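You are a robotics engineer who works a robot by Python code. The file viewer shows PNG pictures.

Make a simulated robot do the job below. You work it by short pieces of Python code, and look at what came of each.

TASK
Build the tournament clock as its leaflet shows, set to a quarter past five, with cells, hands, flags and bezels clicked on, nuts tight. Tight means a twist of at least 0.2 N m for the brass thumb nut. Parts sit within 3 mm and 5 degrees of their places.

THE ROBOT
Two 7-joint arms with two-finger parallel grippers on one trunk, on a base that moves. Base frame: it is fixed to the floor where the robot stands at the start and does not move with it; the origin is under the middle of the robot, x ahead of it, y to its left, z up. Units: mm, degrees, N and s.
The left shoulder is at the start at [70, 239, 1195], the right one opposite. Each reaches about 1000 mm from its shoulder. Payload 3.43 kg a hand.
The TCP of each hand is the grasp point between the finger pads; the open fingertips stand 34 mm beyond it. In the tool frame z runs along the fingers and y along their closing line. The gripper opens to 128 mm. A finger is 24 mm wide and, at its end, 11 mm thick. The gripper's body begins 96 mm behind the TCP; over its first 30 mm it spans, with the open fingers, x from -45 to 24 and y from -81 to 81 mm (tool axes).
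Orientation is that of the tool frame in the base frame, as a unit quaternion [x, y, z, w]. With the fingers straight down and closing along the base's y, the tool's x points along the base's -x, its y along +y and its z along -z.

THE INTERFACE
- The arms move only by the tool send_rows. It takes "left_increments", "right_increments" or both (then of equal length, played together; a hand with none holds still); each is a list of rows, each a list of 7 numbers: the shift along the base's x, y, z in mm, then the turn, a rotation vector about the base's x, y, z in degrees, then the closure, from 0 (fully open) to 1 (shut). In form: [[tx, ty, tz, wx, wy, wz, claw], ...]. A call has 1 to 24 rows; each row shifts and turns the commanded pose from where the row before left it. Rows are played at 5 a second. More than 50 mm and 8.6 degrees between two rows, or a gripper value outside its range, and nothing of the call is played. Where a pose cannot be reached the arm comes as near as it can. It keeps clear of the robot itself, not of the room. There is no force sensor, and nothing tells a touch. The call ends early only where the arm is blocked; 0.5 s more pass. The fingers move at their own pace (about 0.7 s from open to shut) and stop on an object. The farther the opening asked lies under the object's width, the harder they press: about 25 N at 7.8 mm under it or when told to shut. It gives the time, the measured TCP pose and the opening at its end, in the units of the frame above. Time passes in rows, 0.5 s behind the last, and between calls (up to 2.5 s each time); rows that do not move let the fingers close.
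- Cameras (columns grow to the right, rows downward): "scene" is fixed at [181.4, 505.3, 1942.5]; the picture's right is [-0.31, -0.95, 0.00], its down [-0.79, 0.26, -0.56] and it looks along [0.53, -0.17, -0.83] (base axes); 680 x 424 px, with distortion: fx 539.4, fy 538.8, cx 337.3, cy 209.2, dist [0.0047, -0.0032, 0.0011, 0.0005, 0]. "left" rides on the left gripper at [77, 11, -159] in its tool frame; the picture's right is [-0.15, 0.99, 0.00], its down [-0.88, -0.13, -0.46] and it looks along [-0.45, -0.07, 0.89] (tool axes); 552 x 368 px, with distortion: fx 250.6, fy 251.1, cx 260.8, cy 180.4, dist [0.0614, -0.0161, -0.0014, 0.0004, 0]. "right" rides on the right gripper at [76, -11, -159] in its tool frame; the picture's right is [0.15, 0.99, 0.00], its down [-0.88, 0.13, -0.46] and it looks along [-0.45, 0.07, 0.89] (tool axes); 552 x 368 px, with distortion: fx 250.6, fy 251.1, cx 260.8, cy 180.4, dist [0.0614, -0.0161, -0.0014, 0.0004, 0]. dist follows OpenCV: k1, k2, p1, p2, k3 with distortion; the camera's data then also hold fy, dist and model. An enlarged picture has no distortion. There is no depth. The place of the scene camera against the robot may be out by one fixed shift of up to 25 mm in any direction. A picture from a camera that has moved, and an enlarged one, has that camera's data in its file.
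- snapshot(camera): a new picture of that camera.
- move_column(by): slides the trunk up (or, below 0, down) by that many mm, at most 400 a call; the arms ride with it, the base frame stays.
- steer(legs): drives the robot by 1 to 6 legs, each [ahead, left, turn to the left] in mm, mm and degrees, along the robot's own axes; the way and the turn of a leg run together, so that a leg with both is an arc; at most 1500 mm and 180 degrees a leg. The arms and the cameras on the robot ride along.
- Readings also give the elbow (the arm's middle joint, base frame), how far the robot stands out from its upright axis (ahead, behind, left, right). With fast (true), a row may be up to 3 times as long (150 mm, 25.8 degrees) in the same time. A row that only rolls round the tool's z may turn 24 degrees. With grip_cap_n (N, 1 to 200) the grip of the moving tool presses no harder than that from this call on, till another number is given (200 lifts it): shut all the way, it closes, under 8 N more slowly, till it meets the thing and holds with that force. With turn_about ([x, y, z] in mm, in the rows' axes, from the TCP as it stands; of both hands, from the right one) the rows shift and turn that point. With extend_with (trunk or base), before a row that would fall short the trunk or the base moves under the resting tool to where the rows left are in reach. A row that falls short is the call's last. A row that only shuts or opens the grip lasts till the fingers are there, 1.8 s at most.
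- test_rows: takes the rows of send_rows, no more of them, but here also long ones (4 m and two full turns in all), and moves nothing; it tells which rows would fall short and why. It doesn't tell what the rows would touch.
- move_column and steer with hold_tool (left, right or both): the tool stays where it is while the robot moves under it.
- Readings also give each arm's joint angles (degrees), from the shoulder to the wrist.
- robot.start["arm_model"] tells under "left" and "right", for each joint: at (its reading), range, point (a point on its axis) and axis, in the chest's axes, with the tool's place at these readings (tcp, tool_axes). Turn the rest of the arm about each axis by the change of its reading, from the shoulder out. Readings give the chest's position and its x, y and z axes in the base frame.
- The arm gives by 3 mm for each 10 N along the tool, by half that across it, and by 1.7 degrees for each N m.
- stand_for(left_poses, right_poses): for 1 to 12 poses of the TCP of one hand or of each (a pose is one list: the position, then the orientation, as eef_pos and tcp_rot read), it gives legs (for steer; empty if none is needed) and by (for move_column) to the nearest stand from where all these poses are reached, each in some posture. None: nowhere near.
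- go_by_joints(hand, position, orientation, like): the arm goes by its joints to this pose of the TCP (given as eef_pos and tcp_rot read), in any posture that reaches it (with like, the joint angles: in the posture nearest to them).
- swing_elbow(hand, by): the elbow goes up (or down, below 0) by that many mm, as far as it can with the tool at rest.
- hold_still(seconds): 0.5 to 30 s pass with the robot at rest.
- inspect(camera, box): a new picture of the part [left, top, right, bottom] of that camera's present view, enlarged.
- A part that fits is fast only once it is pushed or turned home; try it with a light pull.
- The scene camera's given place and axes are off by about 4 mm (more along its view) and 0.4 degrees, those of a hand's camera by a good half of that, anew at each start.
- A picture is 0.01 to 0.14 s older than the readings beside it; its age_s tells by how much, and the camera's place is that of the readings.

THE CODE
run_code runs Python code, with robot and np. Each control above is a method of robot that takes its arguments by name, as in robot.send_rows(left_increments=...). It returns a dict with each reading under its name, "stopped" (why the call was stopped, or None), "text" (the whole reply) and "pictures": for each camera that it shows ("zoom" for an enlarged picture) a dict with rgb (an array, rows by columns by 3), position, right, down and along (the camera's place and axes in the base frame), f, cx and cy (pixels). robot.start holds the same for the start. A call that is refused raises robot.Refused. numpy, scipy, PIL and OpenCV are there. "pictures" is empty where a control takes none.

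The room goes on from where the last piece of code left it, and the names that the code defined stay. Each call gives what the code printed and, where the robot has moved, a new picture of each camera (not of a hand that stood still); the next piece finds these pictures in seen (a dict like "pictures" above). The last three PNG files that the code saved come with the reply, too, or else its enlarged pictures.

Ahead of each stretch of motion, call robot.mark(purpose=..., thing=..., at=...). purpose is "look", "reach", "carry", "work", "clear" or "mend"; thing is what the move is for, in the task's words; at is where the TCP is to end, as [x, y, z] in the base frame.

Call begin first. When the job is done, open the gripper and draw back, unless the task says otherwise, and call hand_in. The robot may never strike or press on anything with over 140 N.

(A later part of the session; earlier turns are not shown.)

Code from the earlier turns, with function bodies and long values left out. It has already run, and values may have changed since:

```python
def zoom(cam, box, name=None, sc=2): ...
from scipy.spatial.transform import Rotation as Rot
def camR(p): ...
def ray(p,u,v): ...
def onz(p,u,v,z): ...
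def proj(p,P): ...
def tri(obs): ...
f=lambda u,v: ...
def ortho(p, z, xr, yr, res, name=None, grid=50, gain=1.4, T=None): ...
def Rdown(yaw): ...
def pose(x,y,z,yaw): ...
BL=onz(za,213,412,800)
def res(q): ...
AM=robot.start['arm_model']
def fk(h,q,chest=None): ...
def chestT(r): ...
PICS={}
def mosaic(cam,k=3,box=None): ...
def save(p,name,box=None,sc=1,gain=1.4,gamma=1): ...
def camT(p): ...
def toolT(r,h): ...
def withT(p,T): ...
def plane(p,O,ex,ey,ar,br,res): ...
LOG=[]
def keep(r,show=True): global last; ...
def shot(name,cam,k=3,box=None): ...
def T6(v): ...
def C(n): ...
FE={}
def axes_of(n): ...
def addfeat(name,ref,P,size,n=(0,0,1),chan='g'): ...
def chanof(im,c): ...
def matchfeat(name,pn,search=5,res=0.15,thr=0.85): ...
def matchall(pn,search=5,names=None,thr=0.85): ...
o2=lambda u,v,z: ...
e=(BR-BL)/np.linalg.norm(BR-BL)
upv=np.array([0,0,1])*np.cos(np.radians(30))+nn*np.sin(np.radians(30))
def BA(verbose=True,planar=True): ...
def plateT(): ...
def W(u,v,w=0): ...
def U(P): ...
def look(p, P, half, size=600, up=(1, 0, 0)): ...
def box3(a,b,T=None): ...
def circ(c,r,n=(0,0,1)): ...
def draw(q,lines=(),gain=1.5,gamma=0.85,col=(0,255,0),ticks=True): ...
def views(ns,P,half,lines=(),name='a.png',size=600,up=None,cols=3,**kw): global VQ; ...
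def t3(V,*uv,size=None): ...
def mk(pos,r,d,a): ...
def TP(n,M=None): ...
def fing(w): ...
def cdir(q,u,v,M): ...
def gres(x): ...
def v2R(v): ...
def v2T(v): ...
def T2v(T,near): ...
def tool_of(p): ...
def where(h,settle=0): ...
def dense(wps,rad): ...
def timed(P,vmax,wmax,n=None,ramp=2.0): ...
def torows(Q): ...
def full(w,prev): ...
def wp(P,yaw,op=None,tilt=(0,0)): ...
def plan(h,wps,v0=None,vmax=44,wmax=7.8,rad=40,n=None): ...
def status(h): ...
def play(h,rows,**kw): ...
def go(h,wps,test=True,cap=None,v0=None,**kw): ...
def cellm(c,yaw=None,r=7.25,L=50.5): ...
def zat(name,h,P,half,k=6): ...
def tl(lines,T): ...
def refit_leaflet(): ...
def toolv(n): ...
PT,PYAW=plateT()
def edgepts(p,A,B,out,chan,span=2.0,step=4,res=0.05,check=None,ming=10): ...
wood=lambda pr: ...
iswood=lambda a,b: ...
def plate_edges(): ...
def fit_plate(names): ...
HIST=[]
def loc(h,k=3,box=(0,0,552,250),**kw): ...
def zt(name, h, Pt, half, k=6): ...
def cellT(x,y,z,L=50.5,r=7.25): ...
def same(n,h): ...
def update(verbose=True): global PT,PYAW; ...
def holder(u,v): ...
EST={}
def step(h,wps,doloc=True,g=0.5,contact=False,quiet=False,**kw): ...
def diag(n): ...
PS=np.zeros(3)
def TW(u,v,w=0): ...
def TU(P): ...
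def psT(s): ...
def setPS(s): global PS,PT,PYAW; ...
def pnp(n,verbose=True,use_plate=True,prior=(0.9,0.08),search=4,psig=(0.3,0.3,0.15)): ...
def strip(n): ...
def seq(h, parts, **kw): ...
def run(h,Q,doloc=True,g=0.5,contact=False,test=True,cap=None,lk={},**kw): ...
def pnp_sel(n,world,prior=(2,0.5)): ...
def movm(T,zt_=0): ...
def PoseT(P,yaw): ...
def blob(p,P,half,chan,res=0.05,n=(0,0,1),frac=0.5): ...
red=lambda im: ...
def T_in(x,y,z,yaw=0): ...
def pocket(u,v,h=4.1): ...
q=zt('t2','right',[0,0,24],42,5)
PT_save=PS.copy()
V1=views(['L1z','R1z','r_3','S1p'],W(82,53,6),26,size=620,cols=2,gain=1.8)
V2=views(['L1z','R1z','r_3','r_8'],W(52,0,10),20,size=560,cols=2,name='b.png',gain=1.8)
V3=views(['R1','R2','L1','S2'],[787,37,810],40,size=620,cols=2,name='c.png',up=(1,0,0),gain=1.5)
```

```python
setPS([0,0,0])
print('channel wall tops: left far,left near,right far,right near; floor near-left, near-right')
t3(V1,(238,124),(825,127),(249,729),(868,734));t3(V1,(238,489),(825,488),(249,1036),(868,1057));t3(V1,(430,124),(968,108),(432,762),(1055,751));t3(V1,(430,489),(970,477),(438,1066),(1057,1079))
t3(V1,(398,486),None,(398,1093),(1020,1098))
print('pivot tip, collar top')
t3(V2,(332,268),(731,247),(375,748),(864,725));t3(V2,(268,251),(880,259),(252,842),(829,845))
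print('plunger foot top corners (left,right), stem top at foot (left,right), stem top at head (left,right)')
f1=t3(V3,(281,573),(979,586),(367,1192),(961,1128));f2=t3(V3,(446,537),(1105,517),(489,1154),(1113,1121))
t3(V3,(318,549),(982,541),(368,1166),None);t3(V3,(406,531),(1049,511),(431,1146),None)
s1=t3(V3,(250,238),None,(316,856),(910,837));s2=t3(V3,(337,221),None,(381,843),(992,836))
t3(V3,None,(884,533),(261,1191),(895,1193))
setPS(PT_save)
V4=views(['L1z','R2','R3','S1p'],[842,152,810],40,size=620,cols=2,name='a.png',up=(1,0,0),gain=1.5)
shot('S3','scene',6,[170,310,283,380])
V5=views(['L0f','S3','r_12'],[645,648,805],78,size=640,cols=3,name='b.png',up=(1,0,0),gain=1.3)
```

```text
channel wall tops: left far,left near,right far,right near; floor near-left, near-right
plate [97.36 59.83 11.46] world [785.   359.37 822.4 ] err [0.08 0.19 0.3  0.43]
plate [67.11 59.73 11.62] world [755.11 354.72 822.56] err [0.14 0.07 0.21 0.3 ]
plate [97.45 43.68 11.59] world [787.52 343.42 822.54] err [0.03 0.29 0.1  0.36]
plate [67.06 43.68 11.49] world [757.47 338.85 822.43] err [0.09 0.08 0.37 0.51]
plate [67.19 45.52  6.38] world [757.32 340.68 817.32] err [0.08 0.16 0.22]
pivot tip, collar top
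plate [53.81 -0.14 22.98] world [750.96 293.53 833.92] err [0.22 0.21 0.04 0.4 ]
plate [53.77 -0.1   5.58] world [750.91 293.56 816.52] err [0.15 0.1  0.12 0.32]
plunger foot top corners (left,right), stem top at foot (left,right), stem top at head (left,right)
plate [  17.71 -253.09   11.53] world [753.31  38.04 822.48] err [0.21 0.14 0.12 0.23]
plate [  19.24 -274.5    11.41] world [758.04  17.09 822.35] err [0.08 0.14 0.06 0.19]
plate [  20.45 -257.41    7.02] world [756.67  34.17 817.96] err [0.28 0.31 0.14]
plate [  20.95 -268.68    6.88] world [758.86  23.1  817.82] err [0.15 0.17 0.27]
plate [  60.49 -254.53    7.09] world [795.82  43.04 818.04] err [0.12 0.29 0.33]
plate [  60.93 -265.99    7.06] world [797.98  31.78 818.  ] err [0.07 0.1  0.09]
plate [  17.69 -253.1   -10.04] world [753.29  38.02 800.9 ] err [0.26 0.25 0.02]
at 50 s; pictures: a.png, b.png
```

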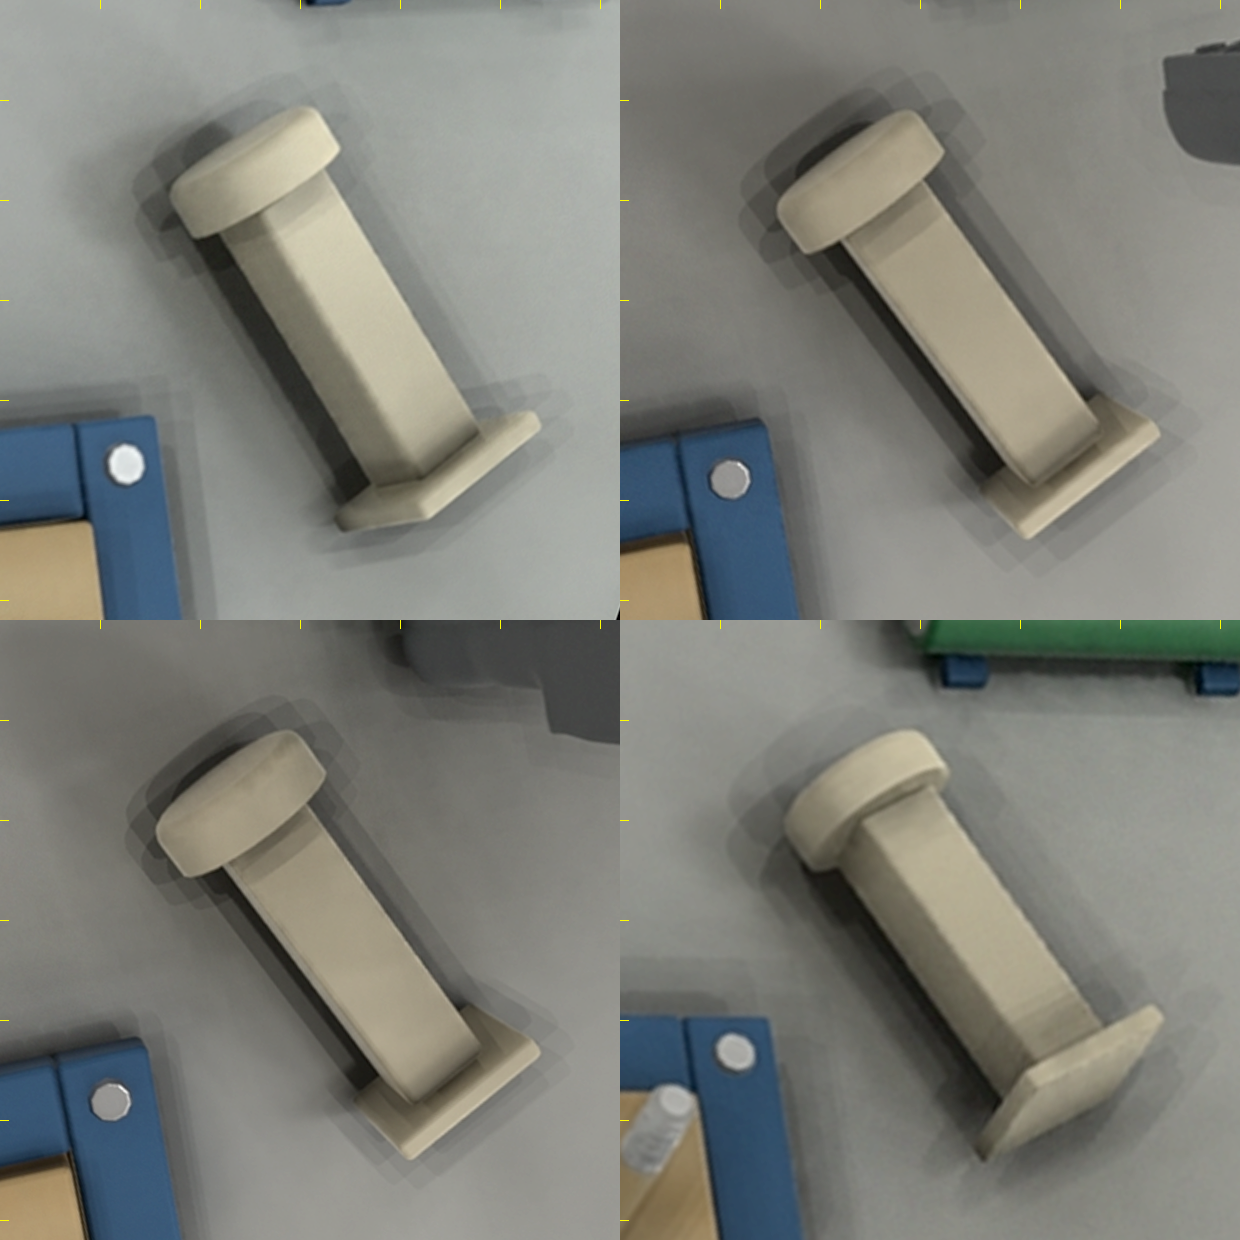

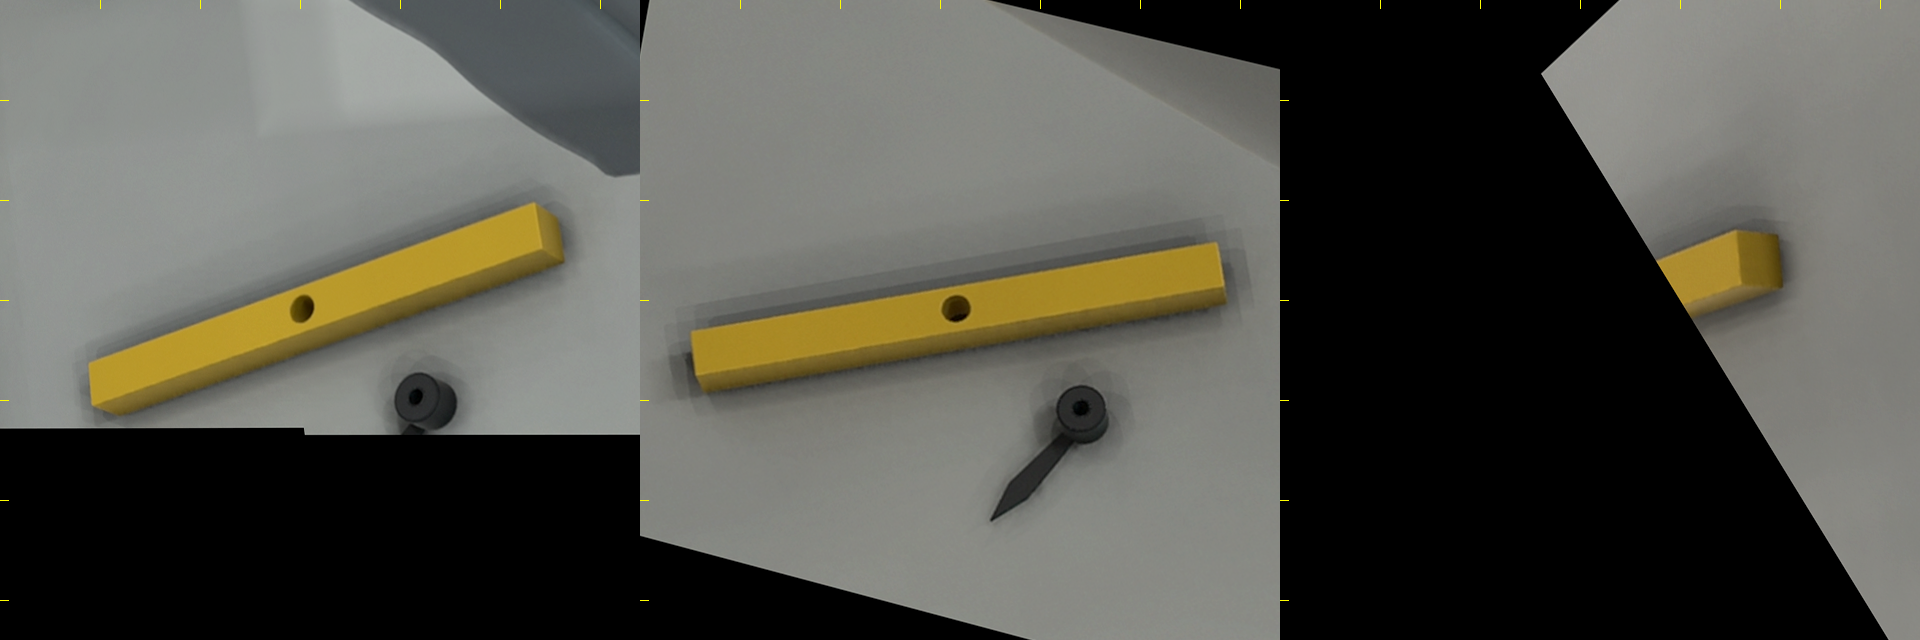

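```python
rk=t3(V5,(302,308),(956,308),None);r1=t3(V5,(535,202),(1217,242),(1737,230));r2=t3(V5,(543,248),(1224,285),(1742,284));r3=t3(V5,(89,364),(691,332),None);r4=t3(V5,(92,403),(696,374),None);t3(V5,(564,262),(1227,302),(1782,287))
d_=(r3+r4-r1-r2)/2;yR=np.degrees(np.arctan2(-d_[0],d_[1]));print('rocker',(r1+r2+r3+r4)/4,yR,np.linalg.norm(d_))
mh1=t3(V5,(417,398),(1081,408),None);print(onz(V5[1],350,521,801.5))
g1=t3(V4,(424,513),(1022,532),(405,1153),(1031,1075));g2=t3(V4,(536,418),(1155,427),(535,1045),(1160,1011));h1=t3(V4,(421,478),(1031,483),(415,1102),None);h2=t3(V4,(480,435),(1099,432),(481,1049),None);h3=t3(V4,(260,212),None,None,(862,822));h4=t3(V4,(326,170),None,None,(934,786))
LC,LN=refit_leaflet();le=np.cross([0,0,1],LN);le/=np.linalg.norm(le);lu=np.cross(LN,le);print(le,lu)
c0=BL+e*351+upv*45;c0=c0-LN*((c0-LC)@LN)
shot('S4','scene',6,[360,100,473,170])
ims=[plane(C(n),c0,le,lu,(-55,55),(-42,48),0.08)[::-1] for n in('S4',)]
save(ims[0],'a.png',gain=1.5)
```

```text
plate [  3.75 366.26   1.72] world [645.49 648.13 812.67] err [0.44 0.44]
plate [  8.16 301.23   1.66] world [659.75 584.53 812.6 ] err [0.34 0.4  0.06]
plate [ -3.38 301.47   1.59] world [648.3  583.01 812.53] err [0.29 0.3  0.03]
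plate [ 10.47 430.99   1.5 ] world [642.28 713.12 812.44] err [0.38 0.38]
plate [ -0.41 431.24   1.42] world [631.48 711.72 812.36] err [0.62 0.62]
plate [ -3.44 301.52  -9.17] world [648.24 583.05 801.77] err [0.25 0.23 0.03]
rocker [645.45 648.09 812.49] 7.590760053302298 129.78954199017383
plate [-26.87 340.73  -1.33] world [619.12 618.23 809.61] err [0.27 0.27]
[593.85 641.14 801.5 ]
plate [  94.69 -158.96   12.04] world [815.33 142.87 822.99] err [0.29 0.06 0.2  0.21]
plate [ 104.66 -178.15   11.47] world [828.1  125.43 822.42] err [0.18 0.16 0.24 0.36]
plate [  99.16 -162.43    6.67] world [820.28 140.13 817.61] err [0.18 0.25 0.12]
plate [ 103.91 -172.41    6.22] world [826.49 130.99 817.16] err [0.32 0.3  0.15]
plate [ 134.84 -144.73    5.21] world [852.85 163.05 816.15] err [0.16 0.16]
plate [ 139.53 -154.71    6.5 ] world [859.   153.9  817.44] err [0.04 0.04]
leaflet [1020.85  137.92  857.27] [-0.86 -0.13  0.5 ] 0.127346222070846
[ 0.15 -0.99  0.  ] [0.5  0.08 0.87]
at 50 s; pictures: a.png
```

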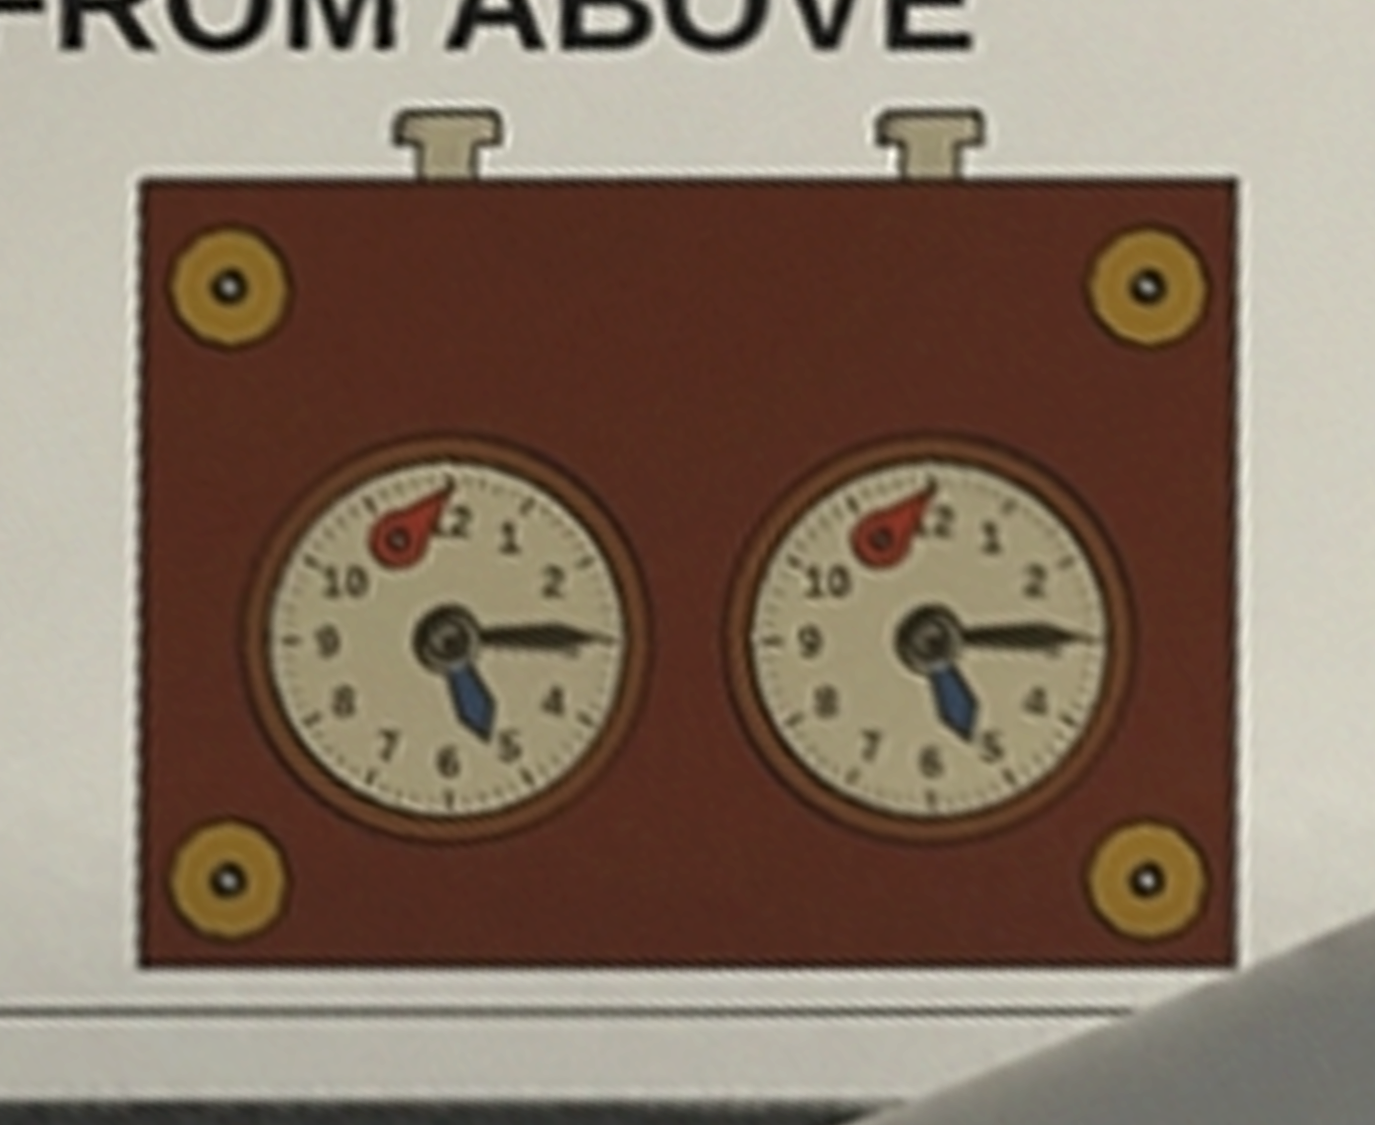

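```python
def jac(h,q,ch):
    m=AM[h];T=np.eye(4);ps=[];ax=[]
    for i in range(7):
        p=np.array(m['point'][i]);a=np.array(m['axis'][i]);a=a/np.linalg.norm(a)
        ps.append(T[:3,:3]@p+T[:3,3]);ax.append(T[:3,:3]@a)
        R=Rot.from_rotvec(a*np.radians(q[i]-m['at'][i])).as_matrix();D=np.eye(4);D[:3,:3]=R;D[:3,3]=p-R@p;T=T@D
    E=np.eye(4);E[:3,:3]=np.array(m['tool_axes']).T;E[:3,3]=m['tcp'];T=ch@T@E
    ps=np.array(ps)@ch[:3,:3].T+ch[:3,3];ax=np.array(ax)@ch[:3,:3].T
    return T,ps,np.vstack([np.cross(ax,T[:3,3]-ps).T,ax.T])
def ikpath(h,q,Q,ch,Wt=np.ones(7),null=None,sub=3):
    q=np.array(q,float);rg=np.array(AM[h]['range']);out=[];T0,_,_=jac(h,q,ch);off=T0[:3,3]-Q[0,:3]
    for a,b in zip(Q[:-1],Q[1:]):
        for s in range(1,sub+1):
            v=a+(b-a)*s/sub;Tt=v2T(v);Tt[:3,3]+=off
            for it in range(3):
                T,ps,J=jac(h,q,ch);er=np.r_[(Tt[:3,3]-T[:3,3])/1000,Rot.from_matrix(Tt[:3,:3]@T[:3,:3].T).as_rotvec()];J=J.copy();J[:3]/=1000
                w=1/Wt.copy()
                for k in range(2):
                    Jp=(w[:,None]*J.T)@np.linalg.inv(J@(w[:,None]*J.T)+1e-6*np.eye(6));dq=np.degrees(Jp@er)
                    if null is not None and it==0: dq=dq+(np.eye(7)-Jp@J)@null(q)/sub
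                    bad=((q+dq<rg[:,0])&(dq<0))|((q+dq>rg[:,1])&(dq>0))
                    if not bad.any(): break
                    w[bad]=1e-6
                q=q+dq
        out.append((q.copy(),jac(h,q,ch)[1]))
    return out
ch=chestT(last)
for i,l in enumerate(LOG): print(i,l['right_eef_pos'],l['right_joint angles'],l['right_elbow'])
Q=timed(dense([np.r_[839.2,-44.5,1118.9,4.1,0,0,0],np.r_[894.5,127,886.9,-81.4,0,0,0]],40),44,7.8)
o=ikpath('right',LOG[0]['right_joint angles'],Q,ch);print(o[-1][0],o[-1][1][3])
Q=timed(dense([np.r_[897.7,128,837.5,-81.4,0,0,0],np.r_[897.7,128,929,-81.4,0,0,0],np.r_[643,322,929,-81.4,0,0,0],np.r_[643,322,871,-81.4,0,0,0]],45),44,7.8)
o=ikpath('right',LOG[4]['right_joint angles'],Q,ch);print(o[-1][0],o[-1][1][3])
```

```text
0 [840.3, -44.3, 1116.7] [118.8, 29.7, -101.2, 112.1, -65.6, 84.4, -101.3] [762.9, -375.3, 1373.8]
1 [892.4, 125.3, 886.7] [102.5, 2.5, -118.6, 89.9, -76.2, 62.5, -13.2] [829.4, -175.7, 1271.5]
2 [897.9, 127.5, 836.1] [97.7, 1.1, -120.6, 86.4, -79.2, 60.4, -14.3] [830.3, -165.6, 1236.5]
3 [895.3, 127.3, 833.2] [98.4, 1.0, -121.7, 87.1, -78.7, 59.0, -13.5] [833.3, -167.7, 1238.9]
4 [896.2, 129.1, 836.7] [98.5, 0.9, -121.5, 86.8, -78.3, 59.3, -14.3] [833.1, -165.1, 1239.1]
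5 [640.5, 323.2, 871.7] [83.5, -23.3, -98.5, 90.7, -96.5, 84.0, 20.6] [769.1, 9.4, 1147.4]
6 [642.9, 323.1, 855.3] [82.3, -23.5, -100.0, 89.7, -97.4, 83.0, 19.6] [769.6, 11.3, 1140.6]
7 [641.8, 322.6, 850.2] [81.8, -23.5, -100.7, 89.6, -97.9, 82.5, 19.6] [767.2, 10.9, 1137.2]
8 [642.7, 322.5, 851.8] [82.0, -23.4, -100.4, 89.6, -97.5, 82.8, 19.7] [770.6, 10.7, 1137.3]
9 [641.7, 322.0, 849.3] [81.8, -23.3, -100.6, 89.8, -97.8, 82.5, 19.9] [769.1, 10.9, 1133.7]
10 [940.8, 134.9, 837.8] [82.3, 4.3, -97.1, 76.6, -95.9, 80.3, -21.3] [831.7, -184.5, 1132.0]
11 [940.3, 133.0, 836.8] [82.2, 4.3, -97.1, 76.6, -96.0, 80.3, -21.3] [832.6, -183.7, 1132.2]
12 [656.3, 234.8, 870.0] [83.6, -11.7, -98.9, 106.4, -98.6, 84.3, 24.4] [809.6, -68.6, 1144.3]
13 [654.6, 233.6, 850.8] [82.0, -11.8, -100.7, 105.7, -100.4, 83.3, 24.4] [804.9, -67.3, 1133.9]
14 [655.1, 233.2, 851.3] [82.1, -11.7, -100.6, 105.8, -100.3, 83.4, 24.3] [803.5, -66.1, 1133.9]
15 [656.4, 233.7, 849.0] [82.0, -11.8, -100.8, 105.6, -100.4, 83.3, 24.3] [805.2, -65.8, 1133.7]
16 [698.7, -1.3, 841.3] [83.1, 20.9, -105.0, 132.8, -107.0, 81.9, -63.7] [823.8, -309.7, 1135.0]
17 [699.2, -1.2, 841.4] [83.2, 20.8, -105.0, 132.6, -106.7, 81.9, -63.9] [820.9, -308.9, 1138.8]
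18 [685.8, 336.2, 867.1] [85.1, -23.3, -99.6, 82.6, -93.3, 81.8, -77.9] [772.9, 10.3, 1157.6]
19 [686.6, 336.6, 848.7] [81.6, -23.4, -99.9, 81.7, -96.9, 82.4, -78.1] [768.9, 9.8, 1134.8]
20 [685.9, 336.9, 849.7] [81.5, -23.5, -99.9, 81.6, -96.9, 82.4, -78.2] [767.1, 9.3, 1132.6]
21 [945.7, -152.5, 842.5] [82.6, 39.8, -96.8, 99.4, -97.5, 79.4, -111.1] [770.6, -438.3, 1145.7]
22 [945.2, -153.1, 839.9] [82.5, 39.7, -96.7, 99.2, -97.5, 79.5, -111.2] [771.8, -440.2, 1146.9]
23 [703.0, 236.7, 865.3] [83.6, -9.5, -98.5, 100.9, -97.8, 83.8, -73.1] [811.6, -82.6, 1143.2]
24 [701.1, 234.7, 856.7] [83.0, -9.5, -99.2, 101.0, -98.5, 83.4, -72.9] [811.3, -83.2, 1138.6]
25 [701.9, 232.6, 850.6] [82.5, -9.4, -99.7, 100.8, -99.1, 83.0, -73.1] [812.1, -85.5, 1133.3]
[ 102.52    1.97 -118.89   88.87  -75.25   62.51  -14.42] [ 827.92 -171.23 1272.51]
[  78.05  -22.89  -94.15   90.3  -101.03   90.54   19.07] [ 765.77    7.34 1113.22]
at 50 s; pictures: none, as the robot has not moved
```

```python
VW=TU([531,770,0])[1];print(VW,TU([516.4,748,800]),TU([1104,831.5,800]))
def swing(h,q,ch,by):
    q=np.array(q,float);T0,ps,J=jac(h,q,ch);z0=ps[3,2];rg=np.array(AM[h]['range'])
    for i in range(2000):
        T,ps,J=jac(h,q,ch)
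        if (ps[3,2]-z0)*np.sign(by)>=abs(by): break
        J=J.copy();J[:3]/=1000;n=np.linalg.svd(J)[2][-1];dz=jac(h,q+n*.01,ch)[1][3,2]-ps[3,2]
        if abs(dz)<2e-3: break
        er=np.r_[(T0[:3,3]-T[:3,3])/1000,Rot.from_matrix(T0[:3,:3]@T[:3,:3].T).as_rotvec()]
        qn=q+n*np.sign(dz*by)*.5+np.degrees(np.linalg.pinv(J)@er)
        if ((qn<rg[:,0])|(qn>rg[:,1])).any(): break
        q=qn
    return q
def sim(h,q,v0,wps,ch=None,rad=40,show=True):
    ch=chestT(last) if ch is None else ch;L=[np.r_[v0[:6],0]]
    for w in wps: L.append(full(w,L[-1]))
    Q=timed(dense(L,rad),44,7.8);o=ikpath(h,q,Q,ch,sub=2);cl=[VW-TU(p[3])[1]-81 for _,p in o];rg=np.array(AM[h]['range'])
    mg=np.min([np.minimum(qq-rg[:,0],rg[:,1]-qq) for qq,_ in o],0);err=np.linalg.norm(jac(h,o[-1][0],ch)[0][:3,3]-Q[-1,:3])
    if show: print(' q',o[-1][0].round(0),'elbow',o[-1][1][3].round(0),'wall min %.0f end %.0f'%(min(cl),cl[-1]),'tightest j%d %.0f'%(mg.argmin()+1,mg.min()),'err %.0f'%err,'rows',len(Q)-1)
    return o[-1][0],Q[-1]
vL=where('left');qL=last['left_joint angles'];print(vL,qL)
for yaw in(97.6,-82.4):
  for by in(0,100,200,260):
    q=swing('left',qL,chestT(last),by) if by else qL;print(yaw,by,jac('left',q,chestT(last))[1][3])
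    q,v_=sim('left',q,vL,[wp([645.5,648,930],yaw),wp([645.5,648,838],yaw)])
    q,v_=sim('left',q,v_,[wp([645.5,648,930],yaw),wp(W(53.8,0,120),yaw),wp(W(53.8,0,43),yaw)])
```

```text
503.9851557964847 [-109.74  484.43  -10.94] [483.73 478.62 -10.94]
[ 839.43  403.43 1098.2     4.4    -0.11    0.02] [97.0, 57.6, -76.8, 109.3, -79.9, 106.7, -126.3]
97.6 0 [ 601.12  624.21 1232.59]
 q [ 77.  96. -98. 113. -97.  70. -69.] elbow [ 327.  689. 1193.] wall min -32 end -32 tightest j6 9 err 6 rows 16
 q [  76.   53.  -92.  131. -105.   85.   -8.] elbow [ 623.  605. 1126.] wall min -32 end 96 tightest j4 10 err 6 rows 14
97.6 100 [ 572.9   616.35 1332.77]
 q [ 122.  100. -136.  113. -101.   79.  -70.] elbow [ 312.  685. 1147.] wall min -30 end -30 tightest j3 11 err 6 rows 16
 q [ 104.   47. -128.  131. -101.   63.   -3.] elbow [ 660.  577. 1250.] wall min -30 end 129 tightest j4 10 err 6 rows 14
97.6 200 [ 556.67  568.01 1433.68]
 q [ 138.  104. -147.  113. -103.   85.  -71.] elbow [ 306.  679. 1113.] wall min -28 end -24 tightest j3 0 err 6 rows 16
 q [ 110.   43. -137.  131. -100.   56.   -1.] elbow [ 671.  558. 1286.] wall min -29 end 150 tightest j3 2 err 6 rows 14
97.6 260 [ 556.48  566.33 1435.96]
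 q [ 137.  104. -147.  113. -103.   85.  -71.] elbow [ 306.  679. 1113.] wall min -28 end -25 tightest j3 0 err 6 rows 16
 q [ 110.   43. -137.  131. -101.   56.   -1.] elbow [ 671.  558. 1286.] wall min -29 end 150 tightest j3 2 err 6 rows 14
-82.4 0 [ 601.12  624.21 1232.59]
 q [  23.  378.  410.  113. -190.  501. -327.] elbow [535. 433. 835.] wall min -26 end 252 tightest j6 -395 err 5 rows 15
 q [  22.  356.  363.  130. -191.  512. -278.] elbow [565. 248. 810.] wall min 233 end 441 tightest j6 -409 err 5 rows 14
-82.4 100 [ 572.9   616.35 1332.77]
 q [-395. -226.  328.  115. -410.  375. -271.] elbow [ 533.  598. 1410.] wall min 9 end 90 tightest j1 -329 err 21 rows 15
 q [-410. -155.  342.  130. -274.  389. -345.] elbow [ 706.  115. 1422.] wall min 90 end 593 tightest j1 -344 err 43 rows 14
-82.4 200 [ 556.67  568.01 1433.68]
 q [-3625.  -923.  2824.   128.   206. -1100.  -170.] elbow [ 537.  468. 1534.] wall min -28 end 218 tightest j1 -3559 err 179 rows 15
 q [-3671.  -840.  2791.   145.   432.  -989.  -351.] elbow [ 626.  -76. 1271.] wall min 202 end 770 tightest j1 -3605 err 219 rows 14
-82.4 260 [ 556.48  566.33 1435.96]
 q [ 2254.     7. -2406.   113.   -84.   -66.  -207.] elbow [ 787.  375. 1213.] wall min -27 end 348 tightest j3 -2259 err 6 rows 15
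 q [ 2268.   -43. -2386.   131.   -79.   -58.  -172.] elbow [ 712.   10. 1273.] wall min 349 end 698 tightest j3 -2267 err 6 rows 14
at 50 s; pictures: none, as the robot has not moved
```

```python
def moved(dx,dy,dth=0,dz=0):
    b=np.array(last['robot x, y, heading']);D=PoseT([b[0]+dx,b[1]+dy,dz],dth)@PoseT([-b[0],-b[1],0],0);return D
D=moved(60,-110);ch=D@chestT(last);v1=T2v(D@v2T(vL),vL[3]);q=qL
def trip(h,q,v_,P,yaw,P2,yaw2,ch,zt=935):
    q,v_=sim(h,q,v_,[wp([*v_[:2],max(v_[2],zt)],v_[3]),wp([*P[:2],zt],yaw),wp(P,yaw)],ch)
    q,v_=sim(h,q,v_,[wp([*P[:2],zt],yaw),wp([*P2[:2],zt],yaw2),wp(P2,yaw2)],ch);return q,v_
for name,P,yaw,P2,yaw2 in[('rocker',[645.5,648,838],97.6,W(53.8,0,43),98.6),('dialA',[880,376,843],20,W(0,52,50),8.6),('dialB',[894,258,843],-3,W(0,-52,50),8.6),('hour1',[770,730,836],80,W(0,52,60),211),('min1',[619,618,836],138,W(0,52,60),278),('case',[1000,590,865],8,W(0,0,70),8.6),('nut',[1115,430,842],90,W(76,99,80),150),('nut',[760,612,842],90,W(-53,99,80),150),('bezel',[840,670,842],90,W(0,52,80),60)]:
    print(name);q,v1=trip('left',q,v1,P,yaw,P2,yaw2,ch)
```

```text
rocker
 q [  81.  103. -102.   99.  -92.   69.  -90.] elbow [ 334.  570. 1197.] wall min 86 end 87 tightest j6 8 err 6 rows 16
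 q [  76.   73.  -95.  136. -106.   81.  -21.] elbow [ 554.  563. 1154.] wall min 86 end 127 tightest j4 6 err 6 rows 14
dialA
 q [  79.   68.  -93.  108.  -99.   78. -123.] elbow [ 594.  548. 1153.] wall min 124 end 148 tightest j4 6 err 6 rows 15
 q [  77.   86.  -98.  142. -107.   78. -118.] elbow [ 465.  580. 1175.] wall min 95 end 97 tightest j4 1 err 6 rows 10
dialB
 q [  79.   56.  -93.  113. -101.   81. -129.] elbow [ 670.  507. 1140.] wall min 95 end 200 tightest j4 1 err 6 rows 11
 q [  49.   66.  -64.  147. -109.   96. -100.] elbow [ 566.  541. 1071.] wall min 149 end 150 tightest j4 -3 err 5 rows 10
hour1
 q [  45.   83.  -57.   67.  -90.   77. -122.] elbow [ 472.  578. 1149.] wall min 88 end 100 tightest j4 -4 err 5 rows 17
 q [  43.   85.  -60.  142. -105.   83.   83.] elbow [ 457.  580. 1160.] wall min 87 end 96 tightest j4 1 err 5 rows 22
min1
 q [ 46. 107. -80. 107. -88.  55. -46.] elbow [ 339.  566. 1263.] wall min 88 end 92 tightest j4 1 err 5 rows 15
 q [  42.   85.  -58.  142. -105.   83.  150.] elbow [ 457.  580. 1159.] wall min 88 end 96 tightest j4 1 err 5 rows 23
case
 q [ 2104.   127. -2487.    93.   280.  -301.  -165.] elbow [ 653.  498. 1323.] wall min 92 end 206 tightest j3 -2340 err 163 rows 39
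 q [ 2076.   130. -2439.   155.   268.  -275.   -70.] elbow [ 711.  478. 1219.] wall min 146 end 234 tightest j3 -2308 err 160 rows 14
nut
 q [ 2064.   143. -2426.    67.   266.  -271.   -64.] elbow [ 777.  407. 1160.] wall min 206 end 315 tightest j3 -2291 err 161 rows 16
 q [ 2013.   154. -2340.   143.   265.  -202.    36.] elbow [654. 356. 888.] wall min 227 end 346 tightest j3 -2278 err 161 rows 13
nut
 q [ 2005.   153. -2306.   123.   197.  -202.  -120.] elbow [600. 378. 869.] wall min 277 end 317 tightest j3 -2193 err 176 rows 12
 q [ 2016.   160. -2322.   160.   527.  -158.   288.] elbow [683. 324. 890.] wall min 250 end 383 tightest j3 -2175 err 150 rows 12
bezel
 q [ 2011.   141. -2319.    97.   390.  -138.    69.] elbow [606. 446. 933.] wall min 234 end 250 tightest j3 -2176 err 150 rows 13
 q [ 2012.   168. -2335.   145.   441.  -172.   126.] elbow [676. 265. 859.] wall min 236 end 440 tightest j3 -2188 err 130 rows 13
at 50 s; pictures: none, as the robot has not moved
```

```python
D=moved(10,-115);ch=D@chestT(last);v1=T2v(D@v2T(vL),vL[3]);q=qL
for name,P,yaw,P2,yaw2 in[('rocker',[645.5,648,838],97.6,W(53.8,0,43),98.6),('dialA',[880,376,843],20,W(0,52,50),8.6),('dialB',[894,258,843],-3,W(0,-52,50),8.6),('hour1',[770,730,836],80,W(0,52,60),211)]:
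    print(name);q,v1=trip('left',q,v1,P,yaw,P2,yaw2,ch)
robot.mark(purpose="clear",thing="movement",at=list(W(-3,-52.3,110)))
p0=EST['right'][:3]
v=seq('right',[('grip',66),([wp([p0[0],p0[1],TW(0,0,112)[2]],PYAW,66)],dict(vmax=30))],doloc=False)
robot.mark(purpose="reach",thing="rocker",at=[645.5,648,838])
r=keep(robot.steer(legs=[[2,-115,0]]));EST={};LOC={}
```

```text
rocker
 q [ 78.  97. -99.  94. -90.  69. -90.] elbow [ 332.  574. 1193.] wall min 83 end 83 tightest j6 8 err 6 rows 16
 q [  76.   69.  -92.  128. -103.   81.  -26.] elbow [ 532.  547. 1150.] wall min 83 end 139 tightest j4 14 err 6 rows 14
dialA
 q [  78.   62.  -91.   98.  -97.   79. -127.] elbow [ 580.  526. 1147.] wall min 136 end 168 tightest j4 15 err 6 rows 15
 q [  77.   81.  -95.  134. -104.   79. -121.] elbow [ 452.  570. 1168.] wall min 103 end 105 tightest j4 9 err 6 rows 10
dialB
 q [  79.   52.  -92.  104.  -99.   81. -135.] elbow [ 644.  483. 1136.] wall min 103 end 220 tightest j4 9 err 6 rows 11
 q [  77.   65.  -94.  139. -106.   84. -101.] elbow [ 559.  536. 1143.] wall min 153 end 155 tightest j4 4 err 6 rows 10
hour1
 q [  75.   76.  -92.   57.  -84.   75. -124.] elbow [ 482.  564. 1159.] wall min 92 end 116 tightest j4 4 err 6 rows 17
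 q [  78.   81.  -94.  135. -102.   80.   82.] elbow [ 450.  571. 1171.] wall min 89 end 104 tightest j4 8 err 6 rows 22
right at [702.45 233.3  922.12   8.69  -0.42   0.02] plate [ -3.11 -52.41 111.18] open 66.0 elbow [815.9, -83.5, 1178.9] q [88.1, -9.4, -93.8, 102.3, -92.3, 87.2, -72.6]
6 rows; miss(plate axes) [-0.01 -0.31 -0.82 -0.07 -0.42  0.02]
time: 54.8
left_eef_pos: [846.8, 291.3, 1096.2]
left_tcp_rot: [-0.038, 0.999, -0.002, 0.0]
left_gripper_width: 127.9
left_joint angles: [97.0, 57.6, -76.8, 109.3, -79.9, 106.7, -126.4]
left_elbow: [607.6, 510.5, 1230.6]
right_eef_pos: [709.9, 120.0, 921.0]
right_tcp_rot: [-0.077, 0.997, -0.002, -0.002]
right_gripper_width: 66.0
right_joint angles: [88.1, -9.2, -93.8, 102.7, -92.6, 87.0, -72.4]
right_elbow: [826.4, -198.7, 1181.5]
trunk travel left (down, up): [-674.0, 266.0]
robot x, y, heading: [330.5, -98.1, 4.3]
stands out: [600.0, 299.0, 667.0, 305.0]
chest position: [335.0, -92.9, 1194.7]
chest axes: [[0.9972, 0.0753, -0.0039], [-0.0753, 0.9972, -0.0028], [0.0037, 0.0031, 1.0]]
at 55 s; pictures: scene, right, left
```

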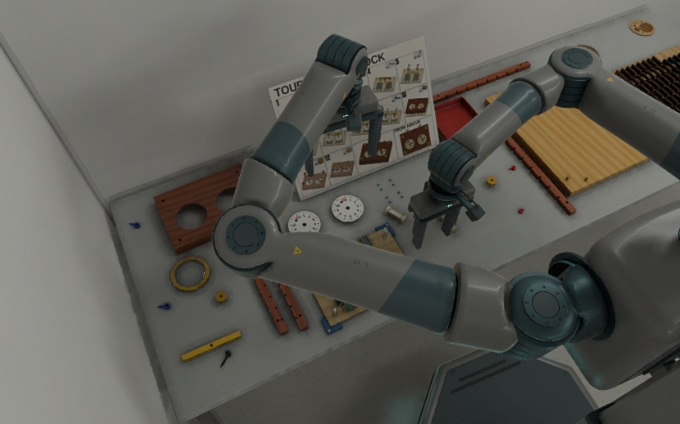

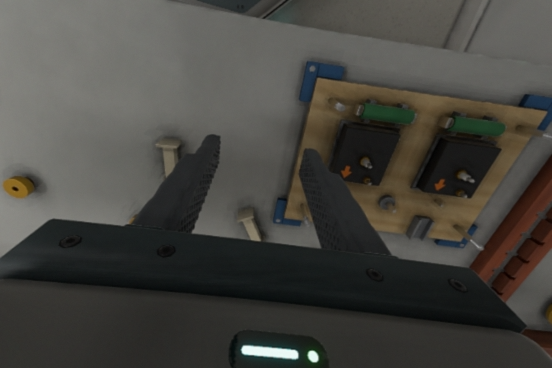

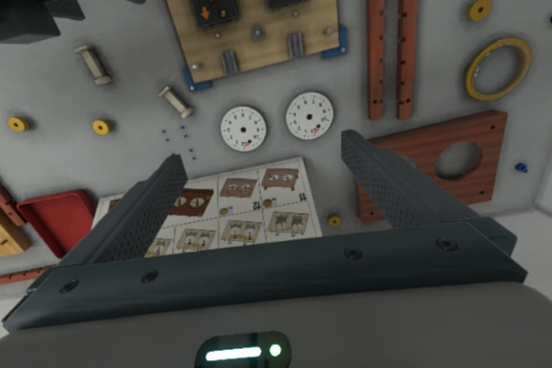

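```python
where('left');where('right')
vL=loc('left',k=4,box=(0,0,552,280));vR=loc('right')
EST['left']=vL.copy();EST['right']=vR.copy()
save(PICS[LOC['left'][0]],'a.png',sc=0.9)
shot('S5','scene',3);save(PICS['S5'],'b.png',sc=0.9)
```

```text
l_18 pts 59 edge 71 fix [ 1.69  0.12  0.74 -0.1   0.02  0.14] PS [ 0.06 -0.26  0.06] res 0.52 tip sd (plate,world) [0.17 0.14 0.07 0.16 0.13 0.07]
l_18 tool [ 848.44  292.17 1097.35    4.52   -0.1    -0.03] plate [149.89 -16.05 286.41] yaw rel -4.19
r_19 pts 3 edge 125 fix [-0.16 -0.42 -0.16  0.24  0.03  0.03] PS [-0.13 -0.02  0.05] res 0.90 tip sd (plate,world) [0.1  0.06 0.2  0.11 0.11 0.2 ]
r_19 tool [711.41 120.89 921.53   8.88  -0.19   0.12] plate [ -11.26 -164.84  110.59] yaw rel 0.19
at 55 s; pictures: a.png, b.png
```

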